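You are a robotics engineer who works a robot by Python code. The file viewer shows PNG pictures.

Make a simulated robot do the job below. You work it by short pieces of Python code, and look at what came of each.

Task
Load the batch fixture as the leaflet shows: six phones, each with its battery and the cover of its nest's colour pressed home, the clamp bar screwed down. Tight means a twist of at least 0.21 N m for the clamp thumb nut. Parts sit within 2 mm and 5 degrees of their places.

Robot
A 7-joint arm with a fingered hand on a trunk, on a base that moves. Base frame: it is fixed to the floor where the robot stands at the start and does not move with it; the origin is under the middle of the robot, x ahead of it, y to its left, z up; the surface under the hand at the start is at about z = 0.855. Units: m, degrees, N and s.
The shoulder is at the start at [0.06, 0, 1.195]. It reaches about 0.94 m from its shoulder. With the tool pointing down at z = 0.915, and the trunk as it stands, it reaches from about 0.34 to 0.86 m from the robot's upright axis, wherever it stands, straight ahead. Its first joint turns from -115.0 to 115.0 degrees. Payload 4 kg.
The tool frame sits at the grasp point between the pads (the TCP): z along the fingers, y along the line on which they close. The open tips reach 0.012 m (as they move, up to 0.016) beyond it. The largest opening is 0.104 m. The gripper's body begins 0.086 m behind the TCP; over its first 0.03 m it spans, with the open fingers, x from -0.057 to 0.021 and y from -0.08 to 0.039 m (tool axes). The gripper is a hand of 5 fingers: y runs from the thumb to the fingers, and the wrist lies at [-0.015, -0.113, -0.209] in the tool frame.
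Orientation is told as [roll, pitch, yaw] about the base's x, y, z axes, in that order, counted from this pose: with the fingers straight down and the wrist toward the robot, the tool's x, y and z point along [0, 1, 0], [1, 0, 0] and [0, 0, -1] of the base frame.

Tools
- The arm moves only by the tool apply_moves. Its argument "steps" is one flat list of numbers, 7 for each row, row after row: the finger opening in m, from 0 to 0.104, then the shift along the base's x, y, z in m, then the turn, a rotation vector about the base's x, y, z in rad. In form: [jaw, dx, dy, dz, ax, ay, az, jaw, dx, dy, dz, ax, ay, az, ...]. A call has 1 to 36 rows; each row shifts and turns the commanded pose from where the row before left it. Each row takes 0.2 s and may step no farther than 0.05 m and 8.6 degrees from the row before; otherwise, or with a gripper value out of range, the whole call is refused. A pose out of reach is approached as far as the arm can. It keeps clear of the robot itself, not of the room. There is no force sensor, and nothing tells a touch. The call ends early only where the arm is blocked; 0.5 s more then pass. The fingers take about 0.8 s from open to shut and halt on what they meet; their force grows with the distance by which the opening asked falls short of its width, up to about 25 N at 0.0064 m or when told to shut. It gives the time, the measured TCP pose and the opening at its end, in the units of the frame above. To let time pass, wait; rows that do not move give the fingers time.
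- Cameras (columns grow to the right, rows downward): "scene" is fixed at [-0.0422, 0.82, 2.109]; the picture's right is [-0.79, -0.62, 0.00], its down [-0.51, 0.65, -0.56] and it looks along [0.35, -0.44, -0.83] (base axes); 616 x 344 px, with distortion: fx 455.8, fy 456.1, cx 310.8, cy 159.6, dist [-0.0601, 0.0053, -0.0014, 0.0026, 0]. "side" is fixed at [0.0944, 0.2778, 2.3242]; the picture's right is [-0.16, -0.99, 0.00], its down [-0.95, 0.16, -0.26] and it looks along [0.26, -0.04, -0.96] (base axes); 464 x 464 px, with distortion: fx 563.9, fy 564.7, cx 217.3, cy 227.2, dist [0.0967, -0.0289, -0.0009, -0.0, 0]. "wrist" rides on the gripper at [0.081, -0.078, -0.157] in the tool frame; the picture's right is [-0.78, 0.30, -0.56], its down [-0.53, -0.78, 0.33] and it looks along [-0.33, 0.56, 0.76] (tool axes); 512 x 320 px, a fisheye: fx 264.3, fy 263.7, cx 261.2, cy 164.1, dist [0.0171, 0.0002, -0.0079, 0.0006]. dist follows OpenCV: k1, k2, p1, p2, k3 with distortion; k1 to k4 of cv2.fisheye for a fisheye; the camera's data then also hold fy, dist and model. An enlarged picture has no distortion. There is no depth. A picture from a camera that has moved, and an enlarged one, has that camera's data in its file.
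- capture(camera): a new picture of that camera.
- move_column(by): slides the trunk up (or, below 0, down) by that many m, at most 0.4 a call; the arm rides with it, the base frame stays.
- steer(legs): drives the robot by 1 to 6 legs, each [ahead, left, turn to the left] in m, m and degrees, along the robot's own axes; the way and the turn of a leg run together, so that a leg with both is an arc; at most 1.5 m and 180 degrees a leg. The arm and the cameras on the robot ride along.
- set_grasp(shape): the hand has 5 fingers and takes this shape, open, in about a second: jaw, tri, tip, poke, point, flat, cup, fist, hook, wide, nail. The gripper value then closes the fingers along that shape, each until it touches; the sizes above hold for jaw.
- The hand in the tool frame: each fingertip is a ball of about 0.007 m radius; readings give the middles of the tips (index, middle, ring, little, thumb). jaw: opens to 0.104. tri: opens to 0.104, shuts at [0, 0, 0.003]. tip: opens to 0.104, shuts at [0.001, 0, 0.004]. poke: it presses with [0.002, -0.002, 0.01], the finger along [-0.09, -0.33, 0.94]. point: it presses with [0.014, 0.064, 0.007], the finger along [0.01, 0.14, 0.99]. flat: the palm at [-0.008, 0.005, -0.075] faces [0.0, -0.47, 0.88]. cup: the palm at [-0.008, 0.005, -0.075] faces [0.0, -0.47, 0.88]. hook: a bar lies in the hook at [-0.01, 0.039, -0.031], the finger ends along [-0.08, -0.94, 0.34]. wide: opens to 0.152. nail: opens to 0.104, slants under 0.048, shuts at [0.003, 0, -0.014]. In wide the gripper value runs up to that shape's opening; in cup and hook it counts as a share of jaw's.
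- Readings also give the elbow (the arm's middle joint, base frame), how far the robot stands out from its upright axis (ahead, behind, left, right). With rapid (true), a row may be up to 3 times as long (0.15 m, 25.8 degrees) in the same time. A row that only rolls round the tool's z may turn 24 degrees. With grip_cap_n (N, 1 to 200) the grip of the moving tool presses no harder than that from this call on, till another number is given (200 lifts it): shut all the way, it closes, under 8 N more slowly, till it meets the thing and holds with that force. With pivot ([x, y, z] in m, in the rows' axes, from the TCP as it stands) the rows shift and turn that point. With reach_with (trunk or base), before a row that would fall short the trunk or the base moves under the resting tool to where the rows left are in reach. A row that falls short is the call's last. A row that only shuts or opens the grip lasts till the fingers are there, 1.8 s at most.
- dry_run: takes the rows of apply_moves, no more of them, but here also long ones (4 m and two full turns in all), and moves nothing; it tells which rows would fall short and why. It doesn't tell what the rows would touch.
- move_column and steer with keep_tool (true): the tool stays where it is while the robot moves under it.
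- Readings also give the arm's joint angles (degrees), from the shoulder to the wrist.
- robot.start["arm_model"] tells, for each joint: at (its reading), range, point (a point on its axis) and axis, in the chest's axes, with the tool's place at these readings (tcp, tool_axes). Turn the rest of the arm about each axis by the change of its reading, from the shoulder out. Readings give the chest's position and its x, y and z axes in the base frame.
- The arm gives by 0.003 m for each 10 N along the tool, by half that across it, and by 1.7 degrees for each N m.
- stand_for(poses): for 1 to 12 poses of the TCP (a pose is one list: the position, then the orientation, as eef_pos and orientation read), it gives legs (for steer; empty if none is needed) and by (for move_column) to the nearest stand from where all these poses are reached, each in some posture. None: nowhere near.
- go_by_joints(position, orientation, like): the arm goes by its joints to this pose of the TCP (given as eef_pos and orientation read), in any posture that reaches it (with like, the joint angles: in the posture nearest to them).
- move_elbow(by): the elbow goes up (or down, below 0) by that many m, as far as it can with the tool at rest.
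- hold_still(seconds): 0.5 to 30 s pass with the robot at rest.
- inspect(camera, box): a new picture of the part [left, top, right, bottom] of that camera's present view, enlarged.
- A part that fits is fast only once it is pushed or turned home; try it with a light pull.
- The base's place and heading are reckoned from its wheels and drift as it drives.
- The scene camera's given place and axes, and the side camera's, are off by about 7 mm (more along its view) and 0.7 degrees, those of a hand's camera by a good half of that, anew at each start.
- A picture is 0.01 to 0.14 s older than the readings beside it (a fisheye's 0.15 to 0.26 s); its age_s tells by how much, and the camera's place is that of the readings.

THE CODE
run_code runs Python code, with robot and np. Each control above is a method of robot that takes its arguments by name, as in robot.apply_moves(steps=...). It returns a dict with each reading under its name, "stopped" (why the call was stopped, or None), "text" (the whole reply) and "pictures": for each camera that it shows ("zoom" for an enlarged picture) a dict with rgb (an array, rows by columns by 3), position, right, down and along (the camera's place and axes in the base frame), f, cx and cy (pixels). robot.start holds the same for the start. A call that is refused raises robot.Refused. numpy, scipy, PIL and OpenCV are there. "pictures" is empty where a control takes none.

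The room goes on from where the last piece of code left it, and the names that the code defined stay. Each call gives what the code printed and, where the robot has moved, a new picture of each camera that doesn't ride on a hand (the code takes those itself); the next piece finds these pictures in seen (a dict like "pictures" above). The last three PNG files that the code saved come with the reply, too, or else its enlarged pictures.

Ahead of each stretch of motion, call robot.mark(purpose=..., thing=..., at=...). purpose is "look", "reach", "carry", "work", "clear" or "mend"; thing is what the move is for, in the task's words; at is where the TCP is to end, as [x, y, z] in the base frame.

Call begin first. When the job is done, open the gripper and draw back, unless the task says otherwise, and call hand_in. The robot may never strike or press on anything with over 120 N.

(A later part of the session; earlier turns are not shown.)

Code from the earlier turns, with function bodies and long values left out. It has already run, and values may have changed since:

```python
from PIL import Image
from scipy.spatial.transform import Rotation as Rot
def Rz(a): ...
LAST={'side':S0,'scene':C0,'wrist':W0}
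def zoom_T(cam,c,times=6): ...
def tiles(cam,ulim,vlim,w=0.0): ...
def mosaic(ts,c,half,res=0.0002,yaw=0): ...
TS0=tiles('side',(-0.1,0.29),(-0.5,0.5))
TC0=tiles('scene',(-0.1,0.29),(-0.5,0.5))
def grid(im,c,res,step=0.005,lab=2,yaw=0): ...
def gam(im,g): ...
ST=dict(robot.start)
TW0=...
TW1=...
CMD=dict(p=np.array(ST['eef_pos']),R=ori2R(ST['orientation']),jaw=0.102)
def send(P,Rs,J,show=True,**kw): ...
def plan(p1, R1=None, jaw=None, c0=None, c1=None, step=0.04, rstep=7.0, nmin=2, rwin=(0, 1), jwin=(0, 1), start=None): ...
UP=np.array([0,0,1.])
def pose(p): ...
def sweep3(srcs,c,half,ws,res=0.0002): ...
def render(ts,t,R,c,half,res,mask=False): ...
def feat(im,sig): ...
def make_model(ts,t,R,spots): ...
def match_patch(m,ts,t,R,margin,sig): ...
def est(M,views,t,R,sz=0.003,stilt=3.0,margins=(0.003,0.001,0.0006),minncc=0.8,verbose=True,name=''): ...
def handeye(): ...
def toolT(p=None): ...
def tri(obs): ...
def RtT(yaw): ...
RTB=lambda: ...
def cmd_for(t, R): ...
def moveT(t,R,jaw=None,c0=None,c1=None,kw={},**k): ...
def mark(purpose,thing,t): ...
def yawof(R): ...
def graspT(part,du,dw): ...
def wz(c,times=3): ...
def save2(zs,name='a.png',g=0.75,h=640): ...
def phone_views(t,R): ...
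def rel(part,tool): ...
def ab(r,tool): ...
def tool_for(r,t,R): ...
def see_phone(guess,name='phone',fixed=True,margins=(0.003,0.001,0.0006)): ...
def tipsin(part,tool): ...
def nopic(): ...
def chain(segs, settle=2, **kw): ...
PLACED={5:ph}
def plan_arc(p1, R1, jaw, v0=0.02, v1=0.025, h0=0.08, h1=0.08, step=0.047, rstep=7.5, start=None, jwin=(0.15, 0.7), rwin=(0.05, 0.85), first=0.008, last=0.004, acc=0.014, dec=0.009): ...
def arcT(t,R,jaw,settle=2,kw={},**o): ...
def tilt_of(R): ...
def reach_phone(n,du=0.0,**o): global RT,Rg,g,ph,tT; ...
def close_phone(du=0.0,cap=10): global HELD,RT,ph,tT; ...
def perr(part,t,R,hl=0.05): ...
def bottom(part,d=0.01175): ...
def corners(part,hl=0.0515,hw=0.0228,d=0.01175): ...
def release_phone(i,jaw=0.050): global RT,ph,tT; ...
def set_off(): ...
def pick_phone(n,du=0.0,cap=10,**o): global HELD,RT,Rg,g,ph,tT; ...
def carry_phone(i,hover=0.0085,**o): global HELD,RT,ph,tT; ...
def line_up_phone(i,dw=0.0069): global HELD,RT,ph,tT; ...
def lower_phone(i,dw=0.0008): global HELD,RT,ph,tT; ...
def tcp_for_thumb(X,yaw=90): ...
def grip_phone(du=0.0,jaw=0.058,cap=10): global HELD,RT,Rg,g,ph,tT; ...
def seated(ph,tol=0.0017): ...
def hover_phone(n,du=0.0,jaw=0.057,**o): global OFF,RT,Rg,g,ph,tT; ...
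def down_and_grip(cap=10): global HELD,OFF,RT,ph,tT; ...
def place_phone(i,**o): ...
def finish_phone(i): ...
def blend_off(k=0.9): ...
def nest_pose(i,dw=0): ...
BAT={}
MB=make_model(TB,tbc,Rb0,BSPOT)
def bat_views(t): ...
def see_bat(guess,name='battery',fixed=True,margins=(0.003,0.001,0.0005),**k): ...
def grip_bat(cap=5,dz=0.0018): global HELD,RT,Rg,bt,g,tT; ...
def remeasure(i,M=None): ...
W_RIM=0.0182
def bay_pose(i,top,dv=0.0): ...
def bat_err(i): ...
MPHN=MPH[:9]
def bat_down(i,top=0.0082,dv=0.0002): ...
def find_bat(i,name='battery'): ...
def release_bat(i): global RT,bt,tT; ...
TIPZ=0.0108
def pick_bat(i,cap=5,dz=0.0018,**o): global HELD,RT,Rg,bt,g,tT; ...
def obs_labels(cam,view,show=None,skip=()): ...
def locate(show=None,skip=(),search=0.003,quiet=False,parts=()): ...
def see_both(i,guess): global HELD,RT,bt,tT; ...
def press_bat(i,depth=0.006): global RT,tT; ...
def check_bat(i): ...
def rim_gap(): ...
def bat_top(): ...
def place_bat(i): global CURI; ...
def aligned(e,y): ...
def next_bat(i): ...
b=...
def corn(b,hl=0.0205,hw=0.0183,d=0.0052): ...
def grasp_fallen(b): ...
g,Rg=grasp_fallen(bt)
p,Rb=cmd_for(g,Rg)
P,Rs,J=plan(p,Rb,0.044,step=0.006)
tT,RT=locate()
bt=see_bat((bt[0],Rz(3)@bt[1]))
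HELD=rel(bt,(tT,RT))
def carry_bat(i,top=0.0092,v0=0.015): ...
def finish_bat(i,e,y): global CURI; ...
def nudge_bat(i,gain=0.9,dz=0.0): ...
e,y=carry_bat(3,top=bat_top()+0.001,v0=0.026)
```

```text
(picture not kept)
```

```python
def pick_bat(i,cap=6,dz=0.0013,**o):
    global g,Rg,bt,tT,RT,HELD
    t,R=BAT[i]; y=yawof(R); g=np.r_[t[:2],0.0088]+Rz(y)@np.array([0,0.0002,dz]); Rg=RtT(90+y); set_off()
    mark('reach','battery',g)
    arcT(g,Rg,0.047,settle=3,dec=0.006,last=0.003,**o)
    tT,RT=locate(); bt=see_bat(BAT[i],fixed=False,sz=0.0005)
    gg=bt[0]+Rz(y)@np.array([0,0.0002,dz]); print('grasp error',((tT-gg)*1e3).round(2))
    blend_off(0.3); p,Rb=cmd_for(gg,Rg)
    send([p]*5,[Rb]*5,[0.043,0.0,0.0,0.0,0.0],grip_cap_n=cap)
    tT,RT=locate(quiet=True); bt=see_bat(bt); HELD=rel(bt,(tT,RT)); tipsin(bt,(tT,RT)); print('held',HELD[0]*1e3)
def next_bat(i):
    press_bat(i-1,0.0055)
    pick_bat(i,v0=0.015,v1=0.02,h0=0.025,h1=0.02,jwin=(0.15,0.5))
    assert check_bat(i-1)
    return finish_bat(i,*carry_bat(i,top=bat_top()+0.0002))
OFF=np.array([-0.0004,-0.0021,0.0004])
ok=next_bat(4); nopic()
```

```text
t 201.2 rows 10 T [ 20.2185 -32.2852  31.092 ] err [-0.1312 -1.6665  7.992 ] rot [-0.0012  0.0011  0.2199] w 0.0078 q [35.6, 50.1, 24.4, 115.7, 40.0, 29.1, -135.9]
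view 86 L0 L1 L2 L3 L4  + 0 | tool [ 19.76 -32.33  29.07] [ 0.   -0.16 90.14] tool-cmd [-0.59 -1.71  5.97] [ 0.   -0.16  0.26]
[[0.0077, 0.0105, 0.0037], [-0.0091, 0.0123, 0.0039], [-0.0246, -0.0069, -0.0561], [-0.0362, -0.0077, -0.062], [0.0013, -0.0099, 0.0032]]
t 204.0 rows 13 T [137.4853 -95.7343   8.992 ] err [ 0.0855 -2.0556 -0.708 ] rot [-0.1     0.1     0.2032] w 0.0445 q [31.9, 59.6, 15.4, 89.4, 32.3, 46.0, -128.9]
view 87 L4  + 0 | tool [137.06 -97.28   9.21] [ 0.11 -0.05 90.13] tool-cmd [-0.34 -3.6  -0.49] [ 0.11 -0.05  0.23]
battery t [136.52 -95.99   8.82] rpy [ 0.05  0.03 -0.02] n 13 ['wr'] med/max 0.02 0.05 sd [0.18 0.17 0.33] [0.23 0.23 0.12]
grasp error [ 0.54 -1.49 -0.91]
t 205.7 rows 5 T [136.6437 -94.9651  10.592 ] err [-0.2257 -2.3287  0.1916] rot [-0.0507  0.1075  0.2835] w 0.0324 q [31.9, 59.4, 15.4, 89.6, 32.4, 45.9, -128.8]
battery t [137.69 -96.33   9.51] rpy [ 0.01 -0.58  1.16] n 30 ['sc', 'si', 'wr'] med/max 0.15 0.47 sd [0.05 0.03 0.06] [0.24 0.24 0.12]
tips in part [array([-8.8, 24. , -3.3]), array([ 7.8, 23.6, -3.1]), array([ -1.2, -25. ,  -2. ])] 0.0324
held [-0.3221 -0.9124  0.6476]
check battery 3 t [ 22.34 -32.29  18.05] rpy [ 0.18 -0.05  0.44] n 29 ['sc', 'si'] med/max 0.04 0.28 sd [0.05 0.04 0.11] [0.42 0.35 0.16]
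phone4 t [  9.85 -96.66  18.4 ] rpy [0.05 0.12 0.07] n 27 ['sc', 'si'] med/max 0.07 0.37 sd [0.05 0.05 0.12] [0.11 0.1  0.08]
t 208.6 rows 14 T [ 21.731  -95.7375  30.192 ] err [-0.5406 -2.1131  1.2875] rot [0.1562 0.1241 0.1886] w 0.0318 q [41.0, 49.4, 19.4, 113.4, 36.7, 36.4, -138.9]
view 89 L1 L2 L3 L4 L5  + 0 | tool [ 21.36 -96.29  29.22] [ 0.75 -0.21 89.16] tool-cmd [-0.91 -2.67  0.31] [ 0.08 -0.16  0.15]
phone t [  9.9  -96.73  18.28] rpy [0.07 0.13 0.01] n 19 ['sc', 'si', 'wr'] med/max 0.1 0.34 sd [0.03 0.08 0.1 ] [0.1  0.09 0.12]
battery t [ 22.31 -97.63  28.41] rpy [ 0.57 -0.08  0.55] n 29 ['sc', 'si', 'wr'] med/max 0.06 0.17 sd [0.03 0.02 0.05] [0.2  0.18 0.1 ]
tips in part [array([-9.2, 24.4, -3.3]), array([ 8.9, 23.8, -3.7]), array([ -0.5, -24.5,  -2.1])] 0.0318
battery bottom in bay [ 0.1  -0.85  5.01] yaw 0.54 tilt [ 0.57 -0.08]
gap [0.6847 0.2612 1.5323]
t 209.7 rows 5 T [ 21.4016 -95.5909  29.492 ] err [-0.7874 -2.7395  0.2487] rot [0.1564 0.1238 0.406 ] w 0.0318 q [41.0, 49.4, 19.4, 113.5, 36.7, 36.3, -138.9]
view 90 L1 L2 L3 L4 L5  + 0 | tool [ 21.35 -95.62  29.54] [ 0.7  -0.11 89.18] tool-cmd [-0.84 -2.76  0.3 ] [ 0.02 -0.07  0.39]
phone t [  9.94 -96.66  18.35] rpy [0.1  0.13 0.03] n 19 ['sc', 'si', 'wr'] med/max 0.12 0.27 sd [0.03 0.09 0.1 ] [0.1  0.09 0.12]
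battery t [ 22.4  -96.85  28.47] rpy [ 0.6  -0.46  0.47] n 27 ['sc', 'si', 'wr'] med/max 0.1 0.4 sd [0.04 0.03 0.06] [0.23 0.21 0.11]
tips in part [array([-9.4, 24.3, -3. ]), array([ 8.7, 23.7, -3.5]), array([ -0.6, -24.6,  -1.7])] 0.0318
battery bottom in bay [ 0.18 -0.13  5.07] yaw 0.45 tilt [ 0.6  -0.46]
gap [1.1465 0.7203 1.6122]
t 211.6 rows 5 T [ 21.4016 -95.5909  29.492 ] err [-0.7874 -2.7395  0.2487] rot [0.1564 0.1238 0.406 ] w 0.0395 q [41.0, 49.4, 19.4, 113.5, 36.7, 36.3, -138.9]
view 91 L1 L2 L3 L4 L5  + 0 | tool [ 21.14 -95.68  29.39] [ 0.71 -0.12 89.17] tool-cmd [-1.05 -2.83  0.15] [ 0.03 -0.07  0.38]
battery t [ 21.95 -96.49  21.25] rpy [0.21 7.71 1.63] n 20 ['sc', 'wr'] med/max 0.07 0.21 sd [0.04 0.03 0.06] [0.2  0.15 0.11]
battery bottom in bay [-1.    0.17 -2.1 ] yaw 1.61 tilt [0.21 7.71]
in the bay False
at 212 s; pictures: scene, side, a.png
```

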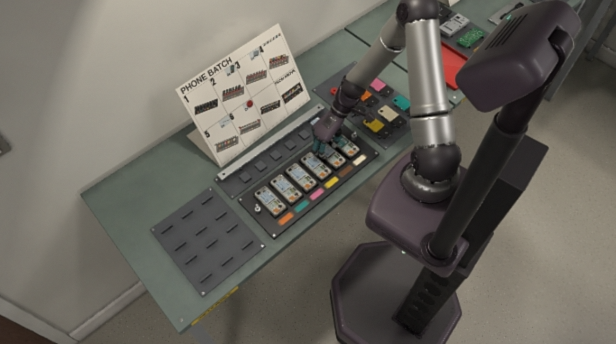

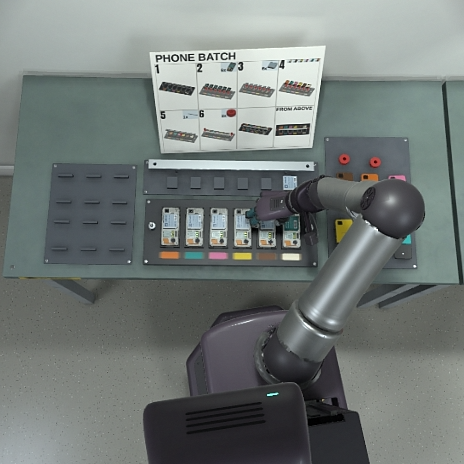

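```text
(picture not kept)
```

```python
c=bay_pose(4,0)[0]+[-0.003,0,0]; Rq=RtT(90)
mark('mend','battery in the brown nest\'s phone',c+[0.002,0,0.014])
W=[(0,0.0345,0.0405),(0,0.0375,0.028),(0,0.038,0.018),(0,0.036,0.010),(0,0.034,0.010),(0,0.0326,0.010),(0,0.0324,0.010),(0.0008,0.0323,0.010),(0.0016,0.0321,0.010),(0.0024,0.0319,0.010)]+[(0.0024,0.0319,0.010)]*3
t0=tT.copy(); P=[];Rs=[]
for k,(du,w_,j) in enumerate(W):
    f=min(1,(k+1)/3); p,Rb=cmd_for(np.r_[t0[:2]*(1-f)+c[:2]*f+[du,0],w_],Rq); P.append(p); Rs.append(Rb)
send(P,Rs,[a[2] for a in W],grip_cap_n=25)
tT,RT=locate(); t=bt[0]
vv=[bat_views(t),[zoom_T('scene',t)],[zoom_T('side',t)]]
a=est(MB,vv,bt[0]+[0.0005,0,-0.001],Rz(0.5)@Rot.from_euler('y',5.5,degrees=True).as_matrix(),stilt=5,minncc=0.72,name='battery')
if a: bt=a; bat_err(4)
save2([wz(t,5),zoom_T('scene',t)],h=600,g=0.6)
```

```text
t 215.1 rows 13 T [ 23.7193 -95.4991  34.592 ] err [ 1.0076 -1.6718  2.8433] rot [ 0.0674  0.0336 -0.0221] w 0.0085 q [41.3, 48.5, 19.9, 113.8, 36.4, 36.3, -139.1]
view 92 L1 L2 L3 L4 L5  + 0 | tool [ 22.16 -95.66  34.03] [-0.09 -0.01 89.73] tool-cmd [-0.55 -1.83  2.28] [-0.06 -0.07  0.11]
battery t [ 22.14 -96.27  21.47] rpy [-0.77  5.79  1.19] n 9 ['sc', 'si', 'wr'] med/max 0.13 0.2 sd [0.07 0.07 0.17] [1.01 1.48 0.3 ]
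battery bottom in bay [-0.64  0.31 -1.9 ] yaw 1.16 tilt [-0.77  5.79]
at 215 s; pictures: scene, side, a.png
```

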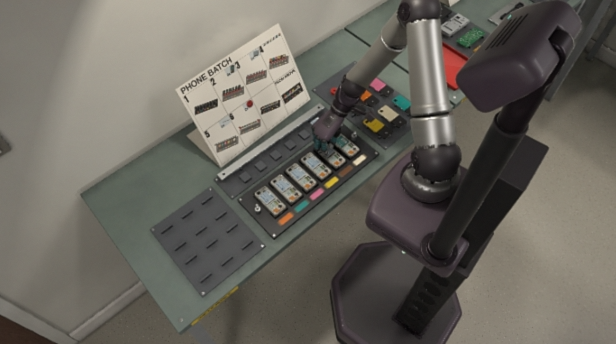

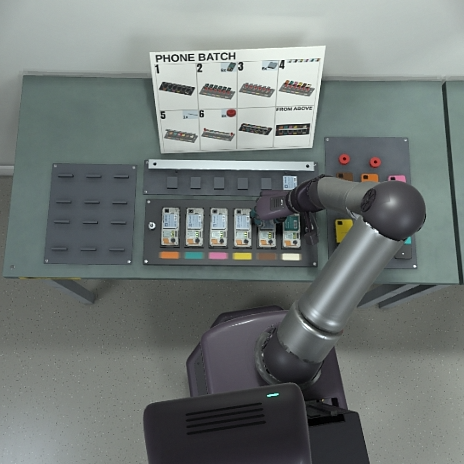

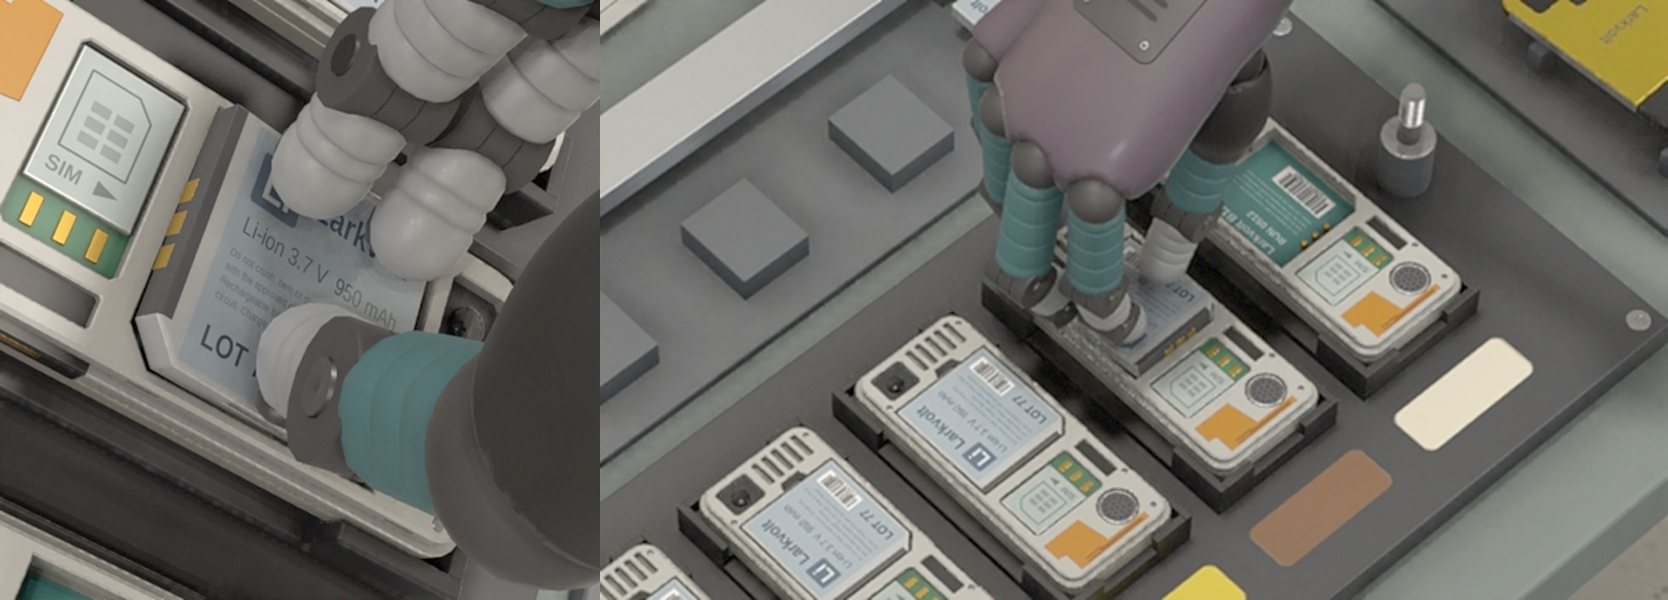

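```python
p0=CMD['p'].copy()
D=[(0.0008,0.0008),(0.0017,0.001),(0.0026,0.001),(0.0035,0.0008)]+[(0.0035,0.0008)]*3
send([p0+RTB()@np.array([a,0,b_]) for a,b_ in D],[CMD['R']]*len(D),[0.010]*len(D))
tT,RT=locate(); t=bt[0]; print(ST['fingertips'])
vv=[bat_views(t),[zoom_T('scene',t)],[zoom_T('side',t)]]
a=est(MB,vv,bt[0]+[0.0005,0,-0.001],Rz(0.5)@Rot.from_euler('y',5.5,degrees=True).as_matrix(),stilt=5,minncc=0.72,name='battery')
if a: bt=a; bat_err(4)
save2([wz(t,5),zoom_T('scene',t)],h=600,g=0.6)
```

```text
t 216.8 rows 7 T [ 24.7387 -95.5278  34.792 ] err [-1.473  -1.7005  2.2433] rot [0.068  0.1336 0.0779] w 0.0098 q [41.0, 48.8, 19.8, 113.2, 36.2, 36.6, -138.7]
view 93 L1 L2 L3 L4 L5  + 0 | tool [ 25.41 -95.96  34.29] [-0.09 -0.05 89.75] tool-cmd [-0.81 -2.13  1.75] [-0.05 -0.12  0.13]
[[0.0088, 0.014, 0.0041], [-0.0085, 0.012, 0.0039], [-0.0254, -0.0065, -0.0548], [-0.0372, -0.0074, -0.0606], [0.0003, -0.013, 0.0025]]
battery t [ 22.32 -96.3   21.34] rpy [0.14 7.96 1.04] n 14 ['sc', 'si', 'wr'] med/max 0.05 0.13 sd [0.04 0.04 0.08] [0.33 0.4  0.16]
battery bottom in bay [-0.66  0.36 -2.01] yaw 1.01 tilt [0.14 7.96]
at 217 s; pictures: scene, side, a.png
```

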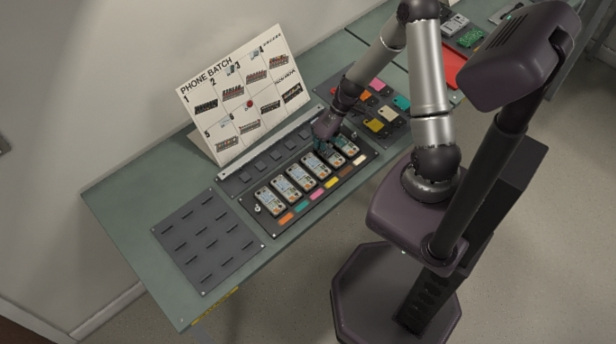

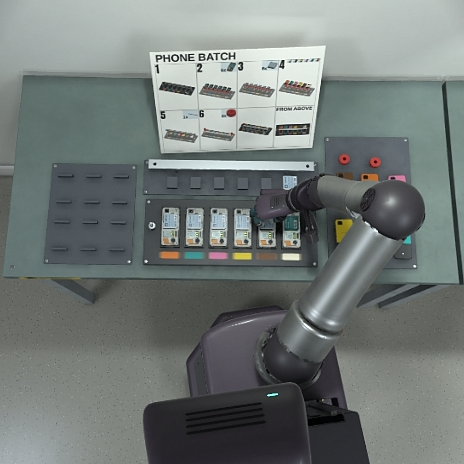

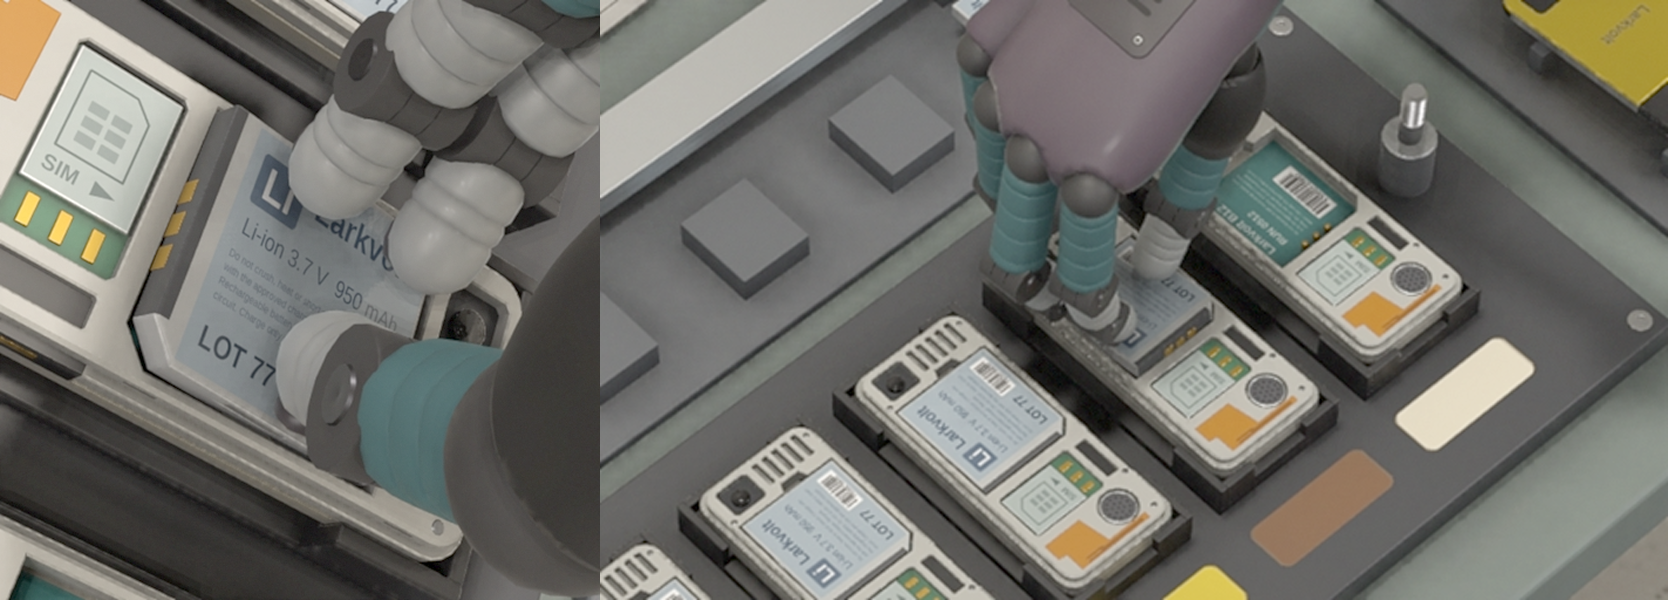

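```python
set_off(); v0=bay_pose(4,0)[0][1]
Wp=[(0.024,0.037),(0.012,0.0385),(-0.006,0.038),(-0.0145,0.0345),(-0.016,0.031),(-0.0158,0.0296),(-0.014,0.0296),(-0.0128,0.0296),(-0.0116,0.0296),(-0.0105,0.0296)]+[(-0.0105,0.0296)]*3
mark('mend','battery in the brown nest\'s phone',[-0.0105,v0,0.0296])
P=[cmd_for(np.array([u_,v0,w_]),Rq) for u_,w_ in Wp]
send([a for a,_ in P],[b_ for _,b_ in P],[0.010]*len(P))
tT,RT=locate(); t=bt[0]; print(ST['fingertips'])
vv=[bat_views(t),[zoom_T('scene',t)],[zoom_T('side',t)]]
a=est(MB,vv,bt[0]+[0.0005,0,-0.001],Rz(0.5)@Rot.from_euler('y',5.5,degrees=True).as_matrix(),stilt=5,minncc=0.72,name='battery')
if a: bt=a; bat_err(4)
save2([wz(t,4),zoom_T('scene',t)],h=600,g=0.6)
```

```text
t 219.5 rows 13 T [-11.0794 -96.6791  30.492 ] err [-0.9794 -2.1198  1.292 ] rot [0.0001 0.0999 0.2199] w 0.0106 q [44.2, 47.9, 20.6, 119.4, 37.7, 33.4, -143.8]
view 94 L1 L2 L3 L4 L5  + 0 | tool [-11.85 -97.02  30.08] [ 0.06 -0.03 90.21] tool-cmd [-1.75 -2.46  0.88] [ 0.06 -0.03  0.33]
[[0.0093, 0.0107, 0.0033], [-0.0085, 0.012, 0.0039], [-0.0254, -0.0065, -0.0548], [-0.0372, -0.0074, -0.0606], [0.0003, -0.013, 0.0025]]
battery too few patches 0
at 220 s; pictures: scene, side, a.png
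```

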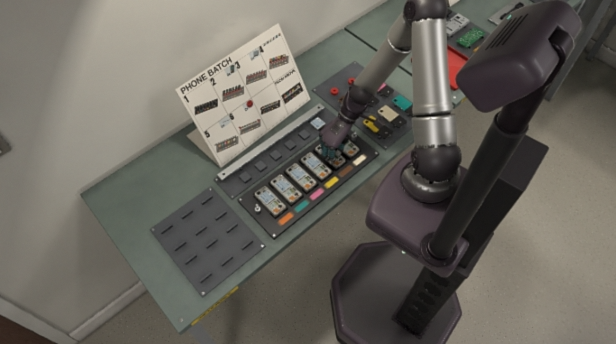

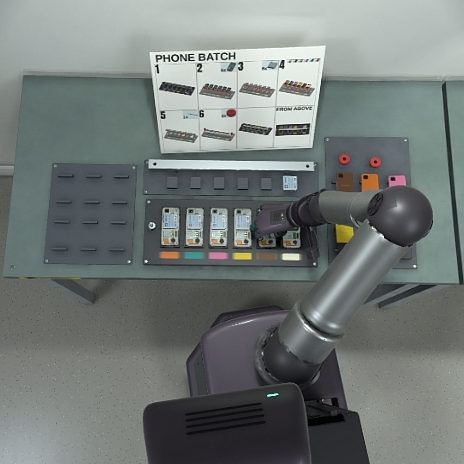

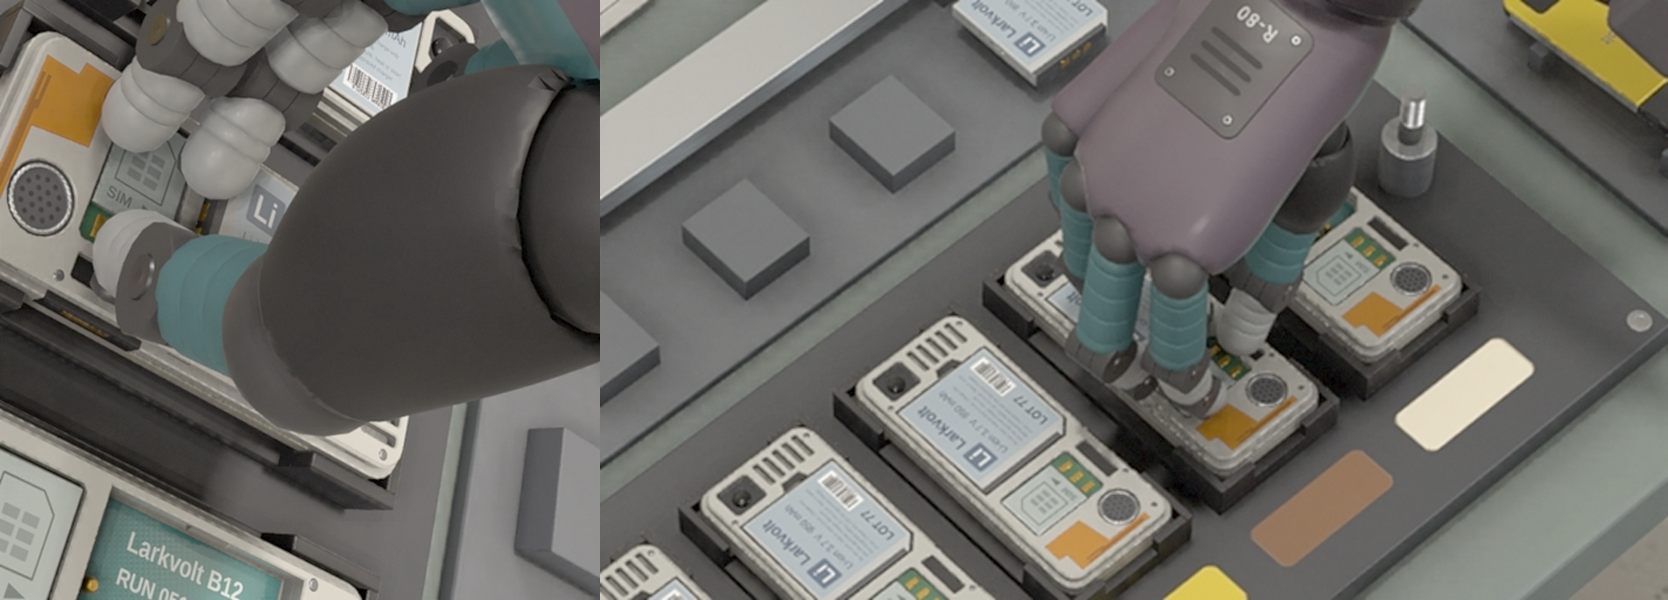

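```python
set_off(); c=bay_pose(4,0)[0]+[-0.002,0,0]
Wp=[(-0.0115,0.033),(-0.008,0.038),(0.004,0.040),(0.015,0.0395),(c[0],0.038)]+[(c[0],0.038)]*3
P=[cmd_for(np.array([u_,v0,w_]),Rq) for u_,w_ in Wp]
send([a for a,_ in P],[b_ for _,b_ in P],[0.010]*len(P))
tT,RT=locate(); t=bt[0]
vv=[bat_views(t),[zoom_T('scene',t)],[zoom_T('side',t)]]
a=est(MB,vv,bt[0]+[0.0005,0,-0.001],Rz(0.5)@Rot.from_euler('y',5.5,degrees=True).as_matrix(),stilt=5,minncc=0.72,name='battery')
p=PLACED[4]; a2=est(MPHN,[[wz(p[0]+[-0.03,0,0],4)],[zoom_T('scene',p[0])],[zoom_T('side',p[0])]],*p,margins=(0.0015,0.0006),name='phone',stilt=0.1,sz=0.0003); PLACED[4]=a2
if a: bt=a; bat_err(4)
save2([wz(t,4),zoom_T('scene',t)],h=500,g=0.6)
```

```text
t 221.2 rows 8 T [ 19.0216 -96.505   39.692 ] err [-1.6389 -1.9457  2.092 ] rot [-0.1    -0.0001  0.3199] w 0.0099 q [41.5, 47.8, 19.8, 114.5, 36.2, 36.8, -139.3]
view 95 L1 L2 L3 L4 L5  + 0 | tool [ 18.41 -96.37  37.7 ] [ 0.07 -0.08 90.29] tool-cmd [-2.25 -1.81  0.1 ] [ 0.07 -0.08  0.41]
battery t [ 22.94 -96.36  19.91] rpy [ 0.51  4.99 -0.04] n 7 ['sc', 'si', 'wr'] med/max 0.04 0.13 sd [0.06 0.06 0.12] [0.43 0.37 0.17]
phone t [ 10.15 -96.64  18.43] rpy [0.1  0.15 0.07] n 19 ['sc', 'si', 'wr'] med/max 0.1 0.32 sd [0.03 0.08 0.09] [0.1  0.1  0.12]
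battery bottom in bay [ 0.02  0.31 -3.47] yaw -0.11 tilt [0.51 4.99]
at 221 s; pictures: scene, side, a.png
```

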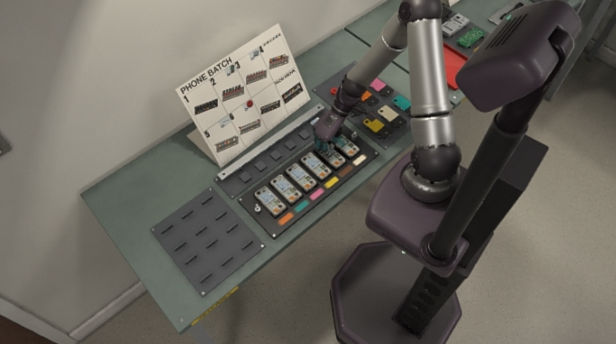

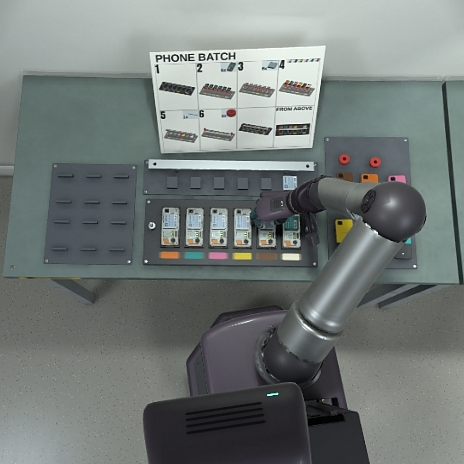

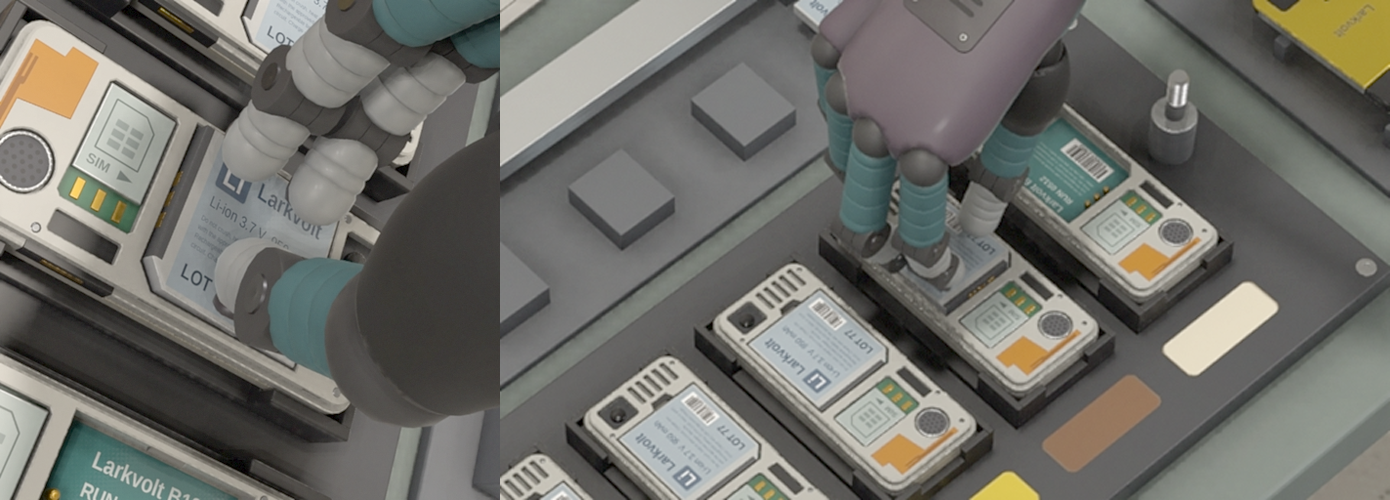

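```python
mark('work','press the battery home',c+[0,0,TIPZ])
Wp=[0.035,0.032,0.029,0.026]+[W_RIM+TIPZ-0.0055]*3
P=[cmd_for(np.array([c[0],v0,w_]),Rq) for w_ in Wp]
send([a for a,_ in P],[b_ for _,b_ in P],[0.010]*len(P))
OFF=np.array([-0.0007,-0.0025,0.0002]); BAY=np.array([0.01245,0,0])
pick_bat(5,dz=0.0017,v0=0.015,v1=0.02,h0=0.025,h1=0.02,jwin=(0.15,0.5))
assert check_bat(4)
ok=finish_bat(5,*carry_bat(5,top=bat_top()+0.0002)); nopic()
```

```text
t 222.7 rows 7 T [ 21.5869 -96.6752  29.292 ] err [-0.9282 -1.827   5.8909] rot [-0.1177  0.1716  0.1109] w 0.0105 q [41.1, 49.4, 19.7, 113.5, 36.2, 35.8, -139.1]
t 225.4 rows 13 T [ 137.339  -159.5716   10.592 ] err [-0.1803 -2.3223  0.292 ] rot [ 0.2005  0.0992 -0.223 ] w 0.0457 q [37.1, 60.6, 13.0, 85.9, 30.4, 51.6, -132.1]
view 96 Bnr Ffr L4 L5  + 0 | tool [ 137.07 -159.62    9.78] [ 0.13 -0.03 89.75] tool-cmd [-0.45 -2.37 -0.52] [ 0.13 -0.03 -0.17]
battery t [ 136.89 -160.1     9.23] rpy [ 0.06 -0.04 -0.  ] n 14 ['wr'] med/max 0.03 0.07 sd [0.17 0.15 0.31] [0.22 0.22 0.11]
grasp error [ 0.19  0.29 -1.15]
t 227.2 rows 5 T [ 136.2547 -159.7569   11.392 ] err [-1.1172 -2.2625  0.1171] rot [0.0335 0.1254 0.0713] w 0.0335 q [37.0, 60.6, 12.9, 85.7, 30.1, 52.1, -132.1]
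battery t [ 136.47 -159.85    9.85] rpy [ 0.03 -0.17  0.32] n 31 ['sc', 'si', 'wr'] med/max 0.07 0.17 sd [0.03 0.02 0.05] [0.21 0.18 0.11]
tips in part [array([-8.4, 23.3, -3.6]), array([ 9.3, 23.5, -2.4]), array([  0.8, -24.1,  -2. ])] 0.0335
held [0.4053 0.6472 1.0787]
check battery 4 t [ 22.87 -96.3   18.15] rpy [ 0.1   0.14 -0.62] n 29 ['sc', 'si'] med/max 0.04 0.27 sd [0.05 0.05 0.11] [0.39 0.34 0.17]
phone5 t [   9.71 -160.69   18.42] rpy [0.05 0.1  0.1 ] n 27 ['sc', 'si'] med/max 0.06 0.39 sd [0.05 0.05 0.12] [0.1  0.09 0.08]
t 230.2 rows 14 T [  22.0034 -161.4308   29.992 ] err [-1.2707 -2.6183  0.8946] rot [-0.0286 -0.323   0.3155] w 0.0342 q [46.1, 49.8, 15.2, 109.1, 32.2, 43.7, -142.6]
view 98 Ffr Fnr Cnl L2 L3 L4 L5  + 0 | tool [  22.77 -161.75   30.01] [ 0.2  -0.06 90.28] tool-cmd [-0.51 -2.94  0.91] [-0.13 -0.04  0.39]
phone t [   9.79 -160.73   18.32] rpy [0.08 0.11 0.04] n 19 ['sc', 'si', 'wr'] med/max 0.11 0.26 sd [0.03 0.08 0.09] [0.1  0.1  0.12]
battery t [  22.54 -160.84   28.63] rpy [-0.69 -0.65 -0.26] n 27 ['sc', 'si', 'wr'] med/max 0.05 0.18 sd [0.03 0.03 0.05] [0.21 0.18 0.1 ]
tips in part [array([-9.1, 23.8, -1.9]), array([ 9.9, 24.6, -2.6]), array([  0.8, -24.4,  -2. ])] 0.0342
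battery bottom in bay [ 0.35 -0.17  5.23] yaw -0.3 tilt [-0.69 -0.65]
gap [1.7639 1.5115 1.885 ]
t 232.1 rows 5 T [  22.1188 -161.5125   30.092 ] err [-1.1553 -2.7     0.9946] rot [-0.0286 -0.323   0.3155] w 0.0401 q [46.1, 49.8, 15.2, 109.1, 32.2, 43.7, -142.6]
view 99 Ffr Fnr Cnl L2 L3 L4 L5  + 0 | tool [  22.88 -161.77   30.16] [ 0.2  -0.06 90.27] tool-cmd [-0.39 -2.95  1.06] [-0.13 -0.03  0.39]
battery t [  23.   -160.37   19.86] rpy [0.3  4.9  0.08] n 21 ['sc', 'wr'] med/max 0.05 0.21 sd [0.04 0.03 0.06] [0.19 0.16 0.11]
battery bottom in bay [ 0.32  0.38 -3.52] yaw 0.04 tilt [0.3 4.9]
in the bay True
at 232 s; pictures: scene, side, a.png
```

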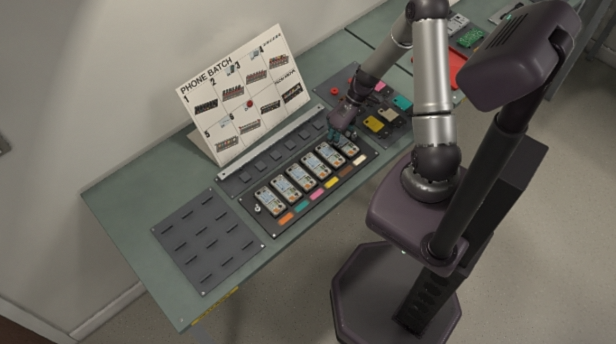

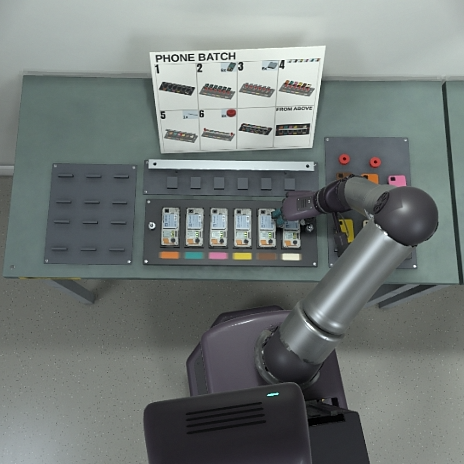

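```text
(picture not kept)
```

```python
import inspect as _insp
for cam in ('scene','side'):
    LAST[cam]=robot.capture(camera=cam)['pictures'][cam]
TS1=tiles('side',(-0.08,0.24),(-0.49,-0.26),0.008)
TC1=tiles('scene',(-0.08,0.24),(-0.49,-0.26),0.008)
c=np.array([0.075,-0.375,0.008])
a=grid(gam(mosaic(TS1,c,(0.16,0.12),0.0003),0.75),c,0.0003,step=0.01)
b=grid(gam(mosaic(TC1,c,(0.16,0.12),0.0003),0.75),c,0.0003,step=0.01)
Image.fromarray(np.hstack([a,b])).save('a.png')
print(len(TS1),len(TC1),len(TS0),len(TC0),len(TW0),len(TW1))
```

```text
6 4 21 24 9 5
at 232 s; pictures: a.png
```

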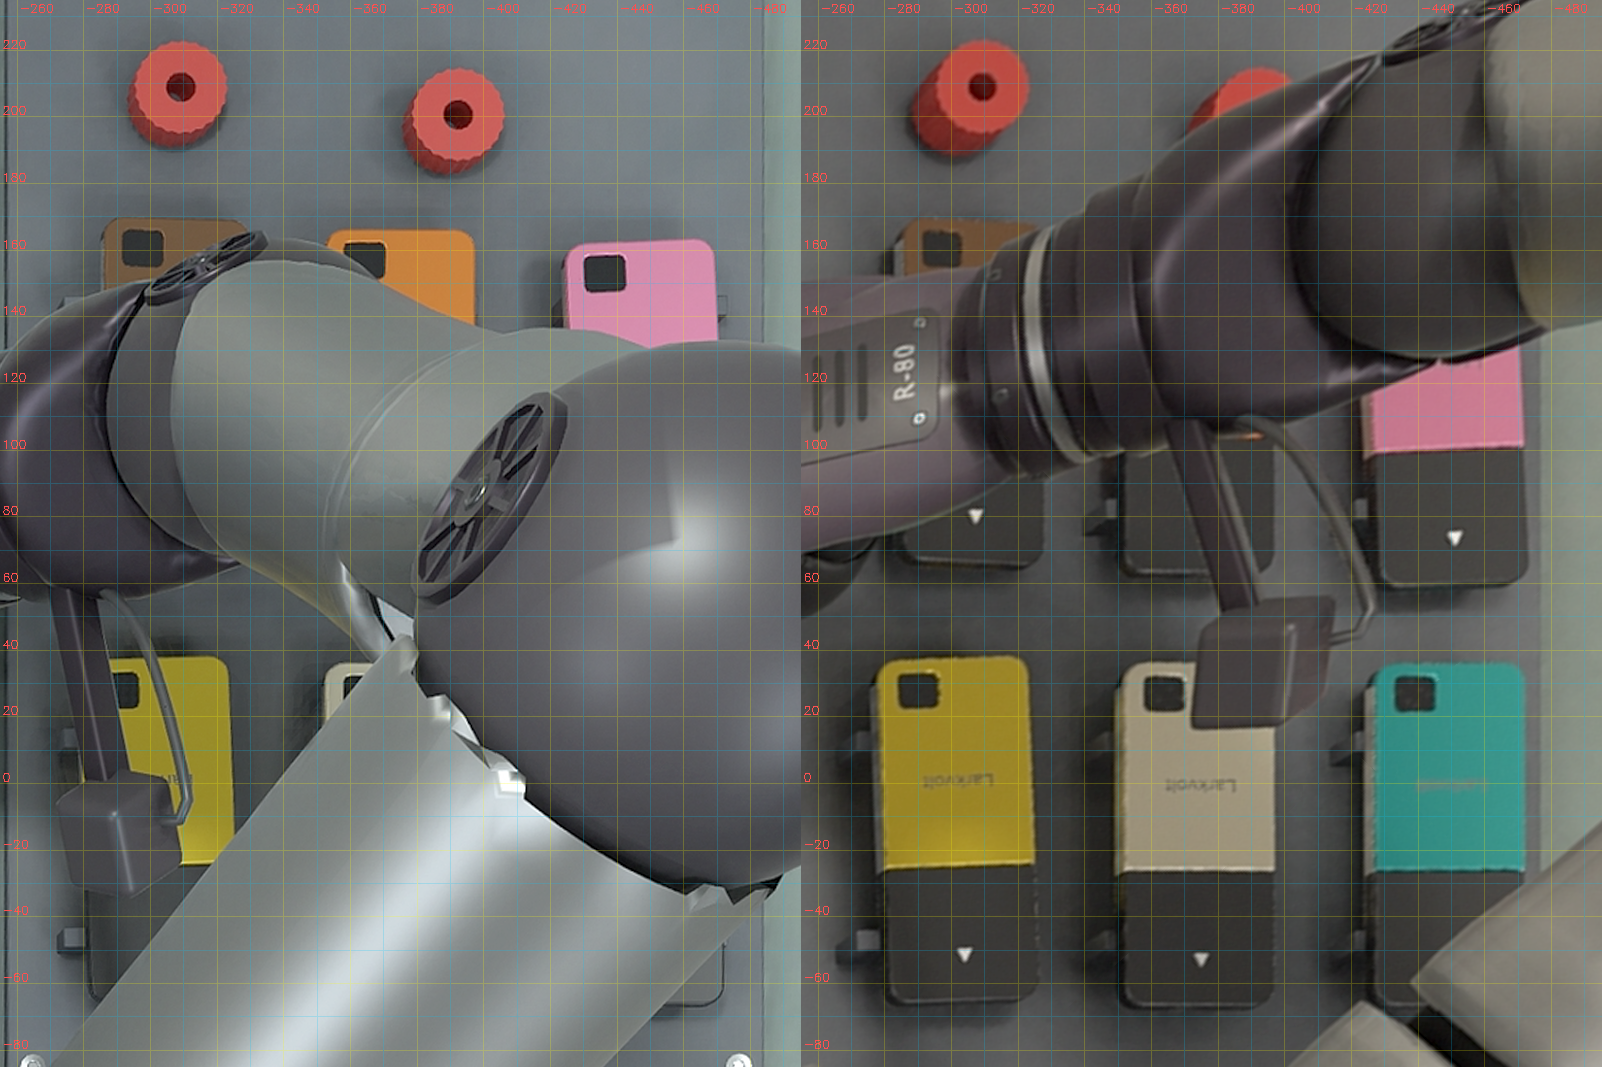

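```python
c=np.array([0.075,-0.375,0.008])
a=grid(gam(mosaic(TS0,c,(0.16,0.12),0.0003),0.7),c,0.0003,step=0.01)
b=grid(gam(mosaic(TC0,c,(0.16,0.12),0.0003),0.7),c,0.0003,step=0.01)
Image.fromarray(np.hstack([a,b])).save('a.png')
a=grid(gam(mosaic(TW0,c,(0.16,0.12),0.0003),0.7),c,0.0003,step=0.01)
b=grid(gam(mosaic(TW1,c,(0.16,0.12),0.0003),0.7),c,0.0003,step=0.01)
Image.fromarray(np.hstack([a,b])).save('b.png')
```

```text
at 232 s; pictures: a.png, b.png
```

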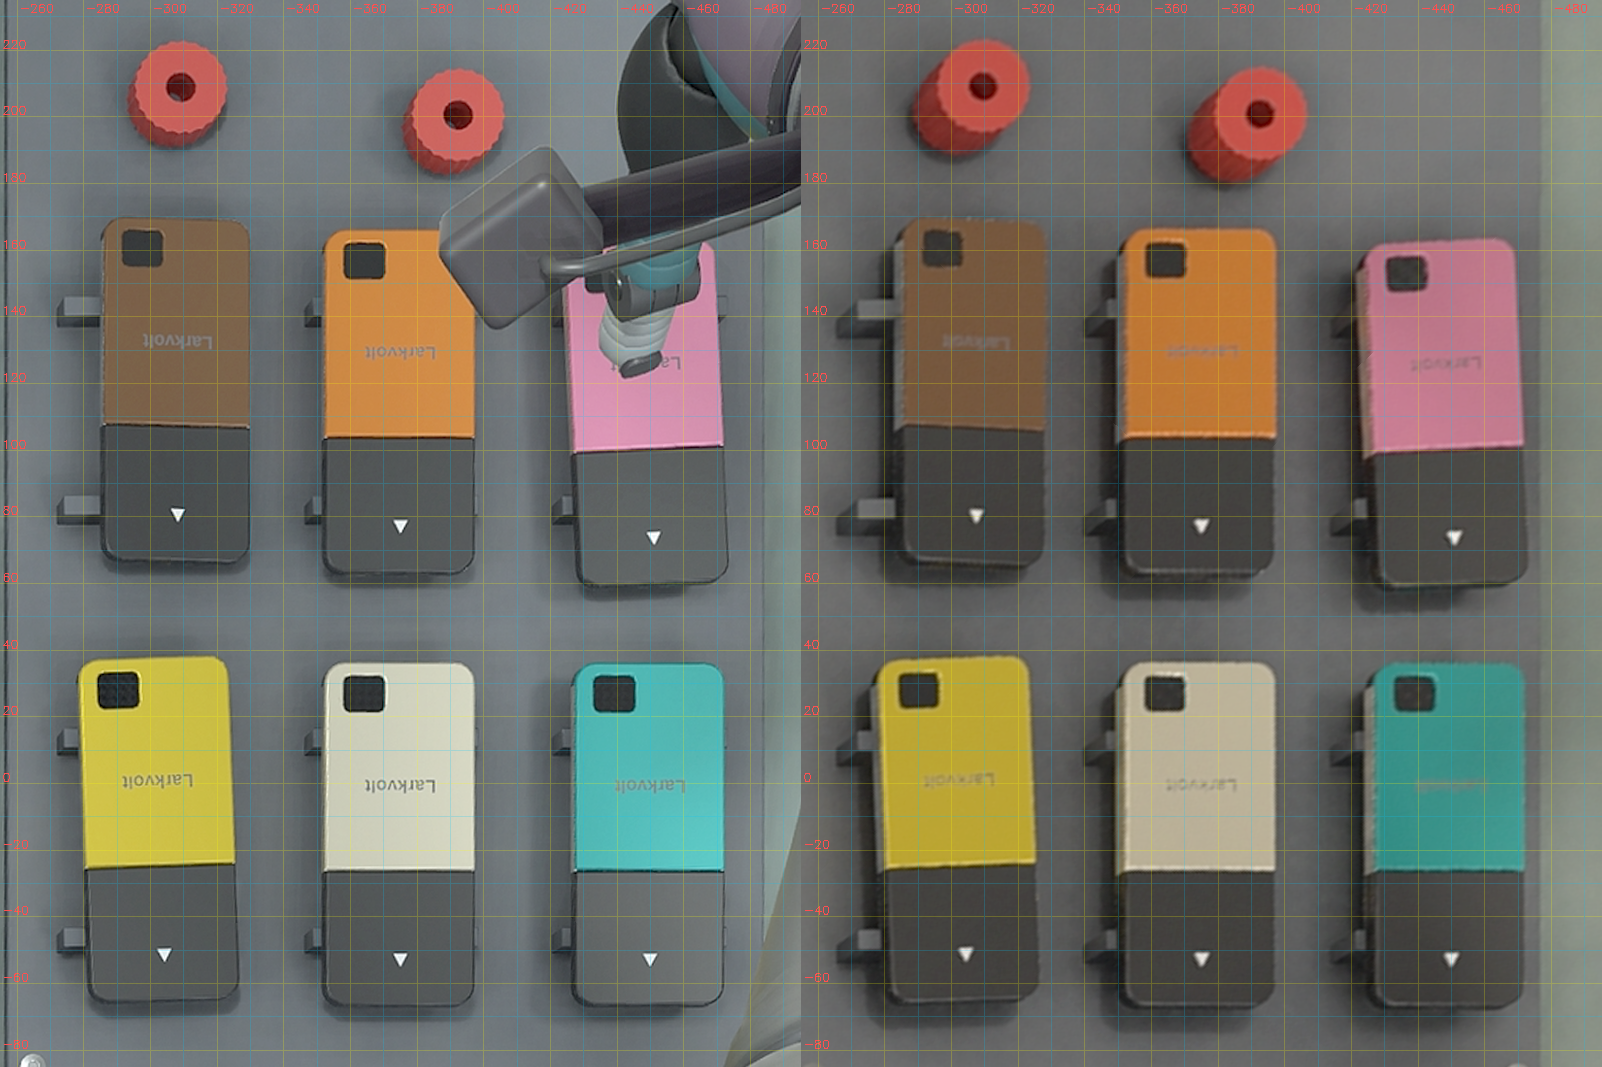

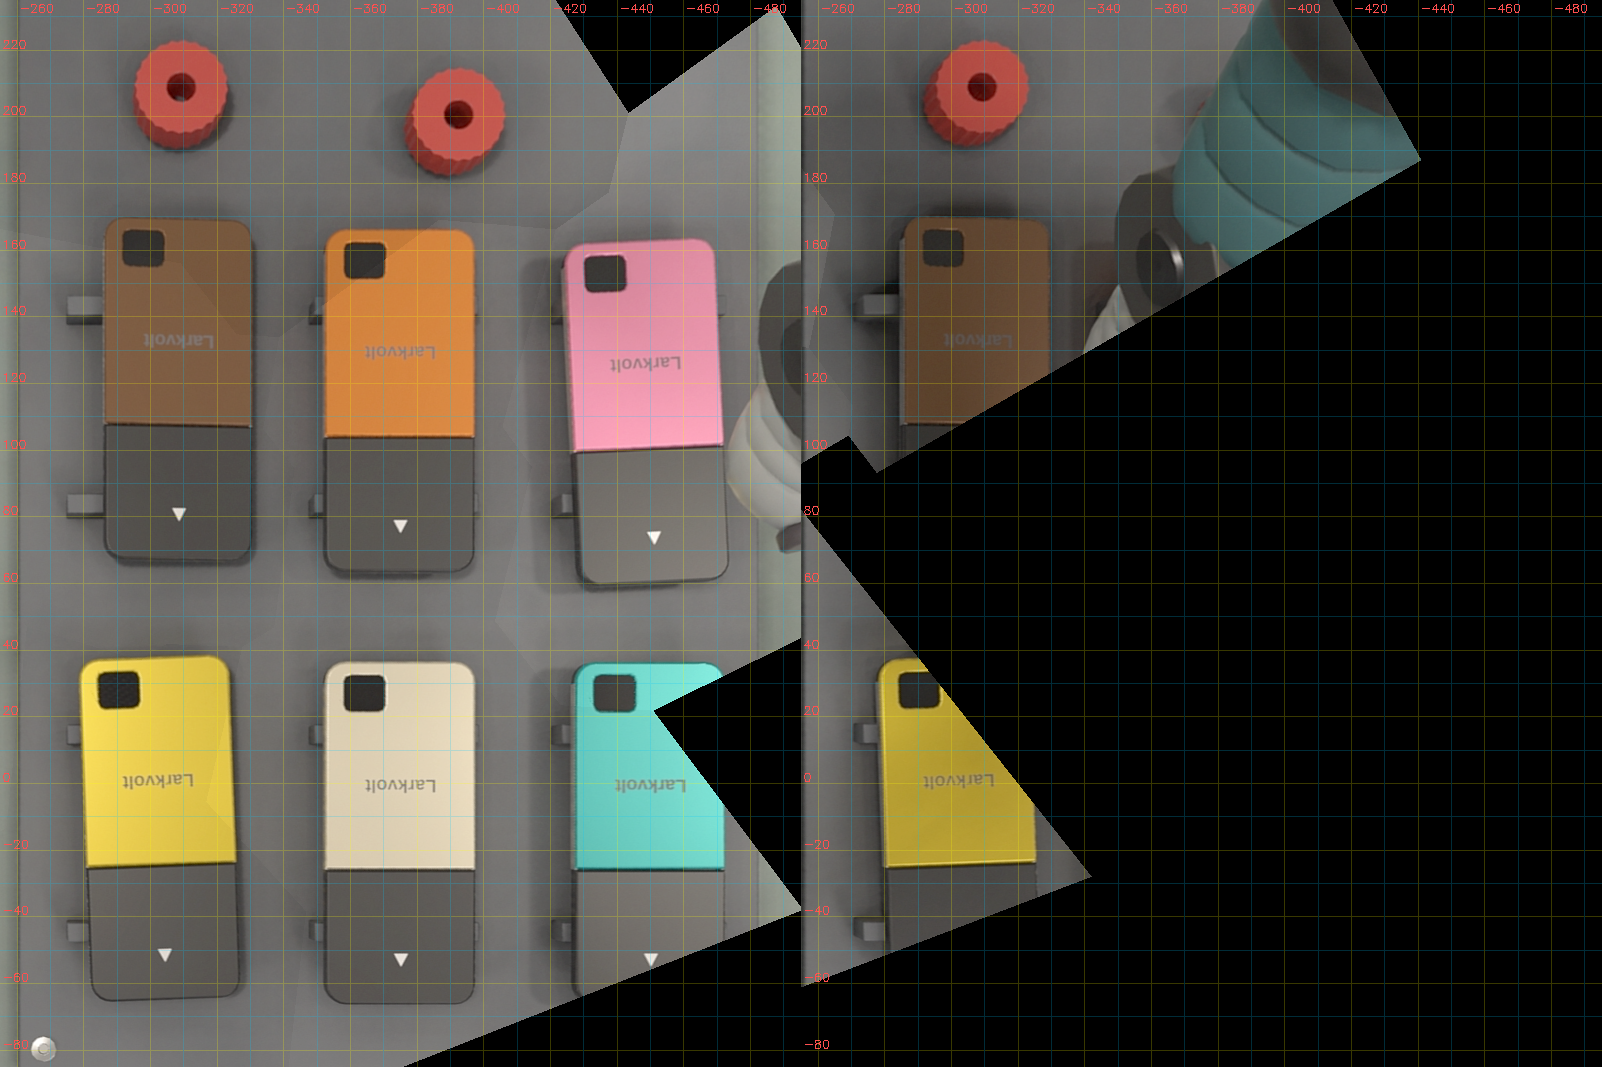

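```python
CG={'yellow':(-13.5,-303.2,2.0),'cream':(-15,-375,0),'teal':(-15,-450,0),'brown':(118,-308.3,-0.5),'orange':(115,-375,0),'pink':(111.5,-449.3,2.1)}
ws=np.arange(0.005,0.011,0.0002)
for n,(u,v,y) in CG.items():
    t=np.array([u,v,0])*1e-3; R=Rz(y)
    print(n,'window',sweep3([TS0,TC0,TW0],t+R@[0.042,0.011,0],(0.008,0.008),ws),'logo',sweep3([TS0,TC0,TW0],t+R@[0.014,0,0],(0.005,0.013),ws),'tri',sweep3([TS0,TC0,TW0],t+R@[-0.038,0,0],(0.005,0.005),ws))
t=np.array([-15,-375,8])*1e-3
ims=[grid(gam(mosaic(ts,t,(0.058,0.032),0.0001),0.7),t,0.0001) for ts in (TS0,TC0,TW0)]
Image.fromarray(np.hstack(ims)).save('a.png')
```

```text
yellow window [(np.float64(7.76), np.float32(0.96)), (np.float64(7.14), np.float32(0.98))] logo [(np.float64(8.36), np.float32(0.78)), (np.float64(7.53), np.float32(0.93))] tri [(np.float64(8.47), np.float32(0.98)), (np.float64(7.81), np.float32(0.98))]
cream window [(np.float64(7.83), np.float32(0.96)), (np.float64(7.03), np.float32(0.99))] logo [(np.float64(8.16), np.float32(0.87)), (np.float64(7.54), np.float32(0.98))] tri [(np.float64(8.35), np.float32(0.97)), (np.float64(7.91), np.float32(0.98))]
teal window [(np.float64(7.58), np.float32(0.93)), (np.float64(7.01), np.float32(0.98))] logo [(np.float64(9.56), np.float32(-0.34)), (np.float64(7.68), np.float32(0.93))] tri [(np.float64(8.26), np.float32(0.97)), (np.float64(8.27), np.float32(0.84))]
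brown window [(np.float64(7.57), np.float32(0.94)), (np.float64(6.06), np.float32(0.98))] logo [(np.float64(6.25), np.float32(0.89)), (np.float64(5.67), np.float32(0.97))] tri [(np.float64(6.38), np.float32(0.98)), (np.float64(5.69), np.float32(0.99))]
orange window [(np.float64(8.39), np.float32(0.95)), (np.float64(5.82), np.float32(0.98))] logo [(np.float64(8.67), np.float32(0.59)), (np.float64(8.18), np.float32(0.9))] tri [(np.float64(7.99), np.float32(0.98)), (np.float64(7.57), np.float32(1.0))]
pink window [(np.float64(8.78), np.float32(0.36)), (np.float64(9.33), np.float32(0.37))] logo [(np.float64(7.64), np.float32(0.3)), (np.float64(11.11), np.float32(0.35))] tri [(np.float64(7.8), np.float32(0.97)), (np.float64(7.67), np.float32(0.99))]
at 232 s; pictures: a.png
```

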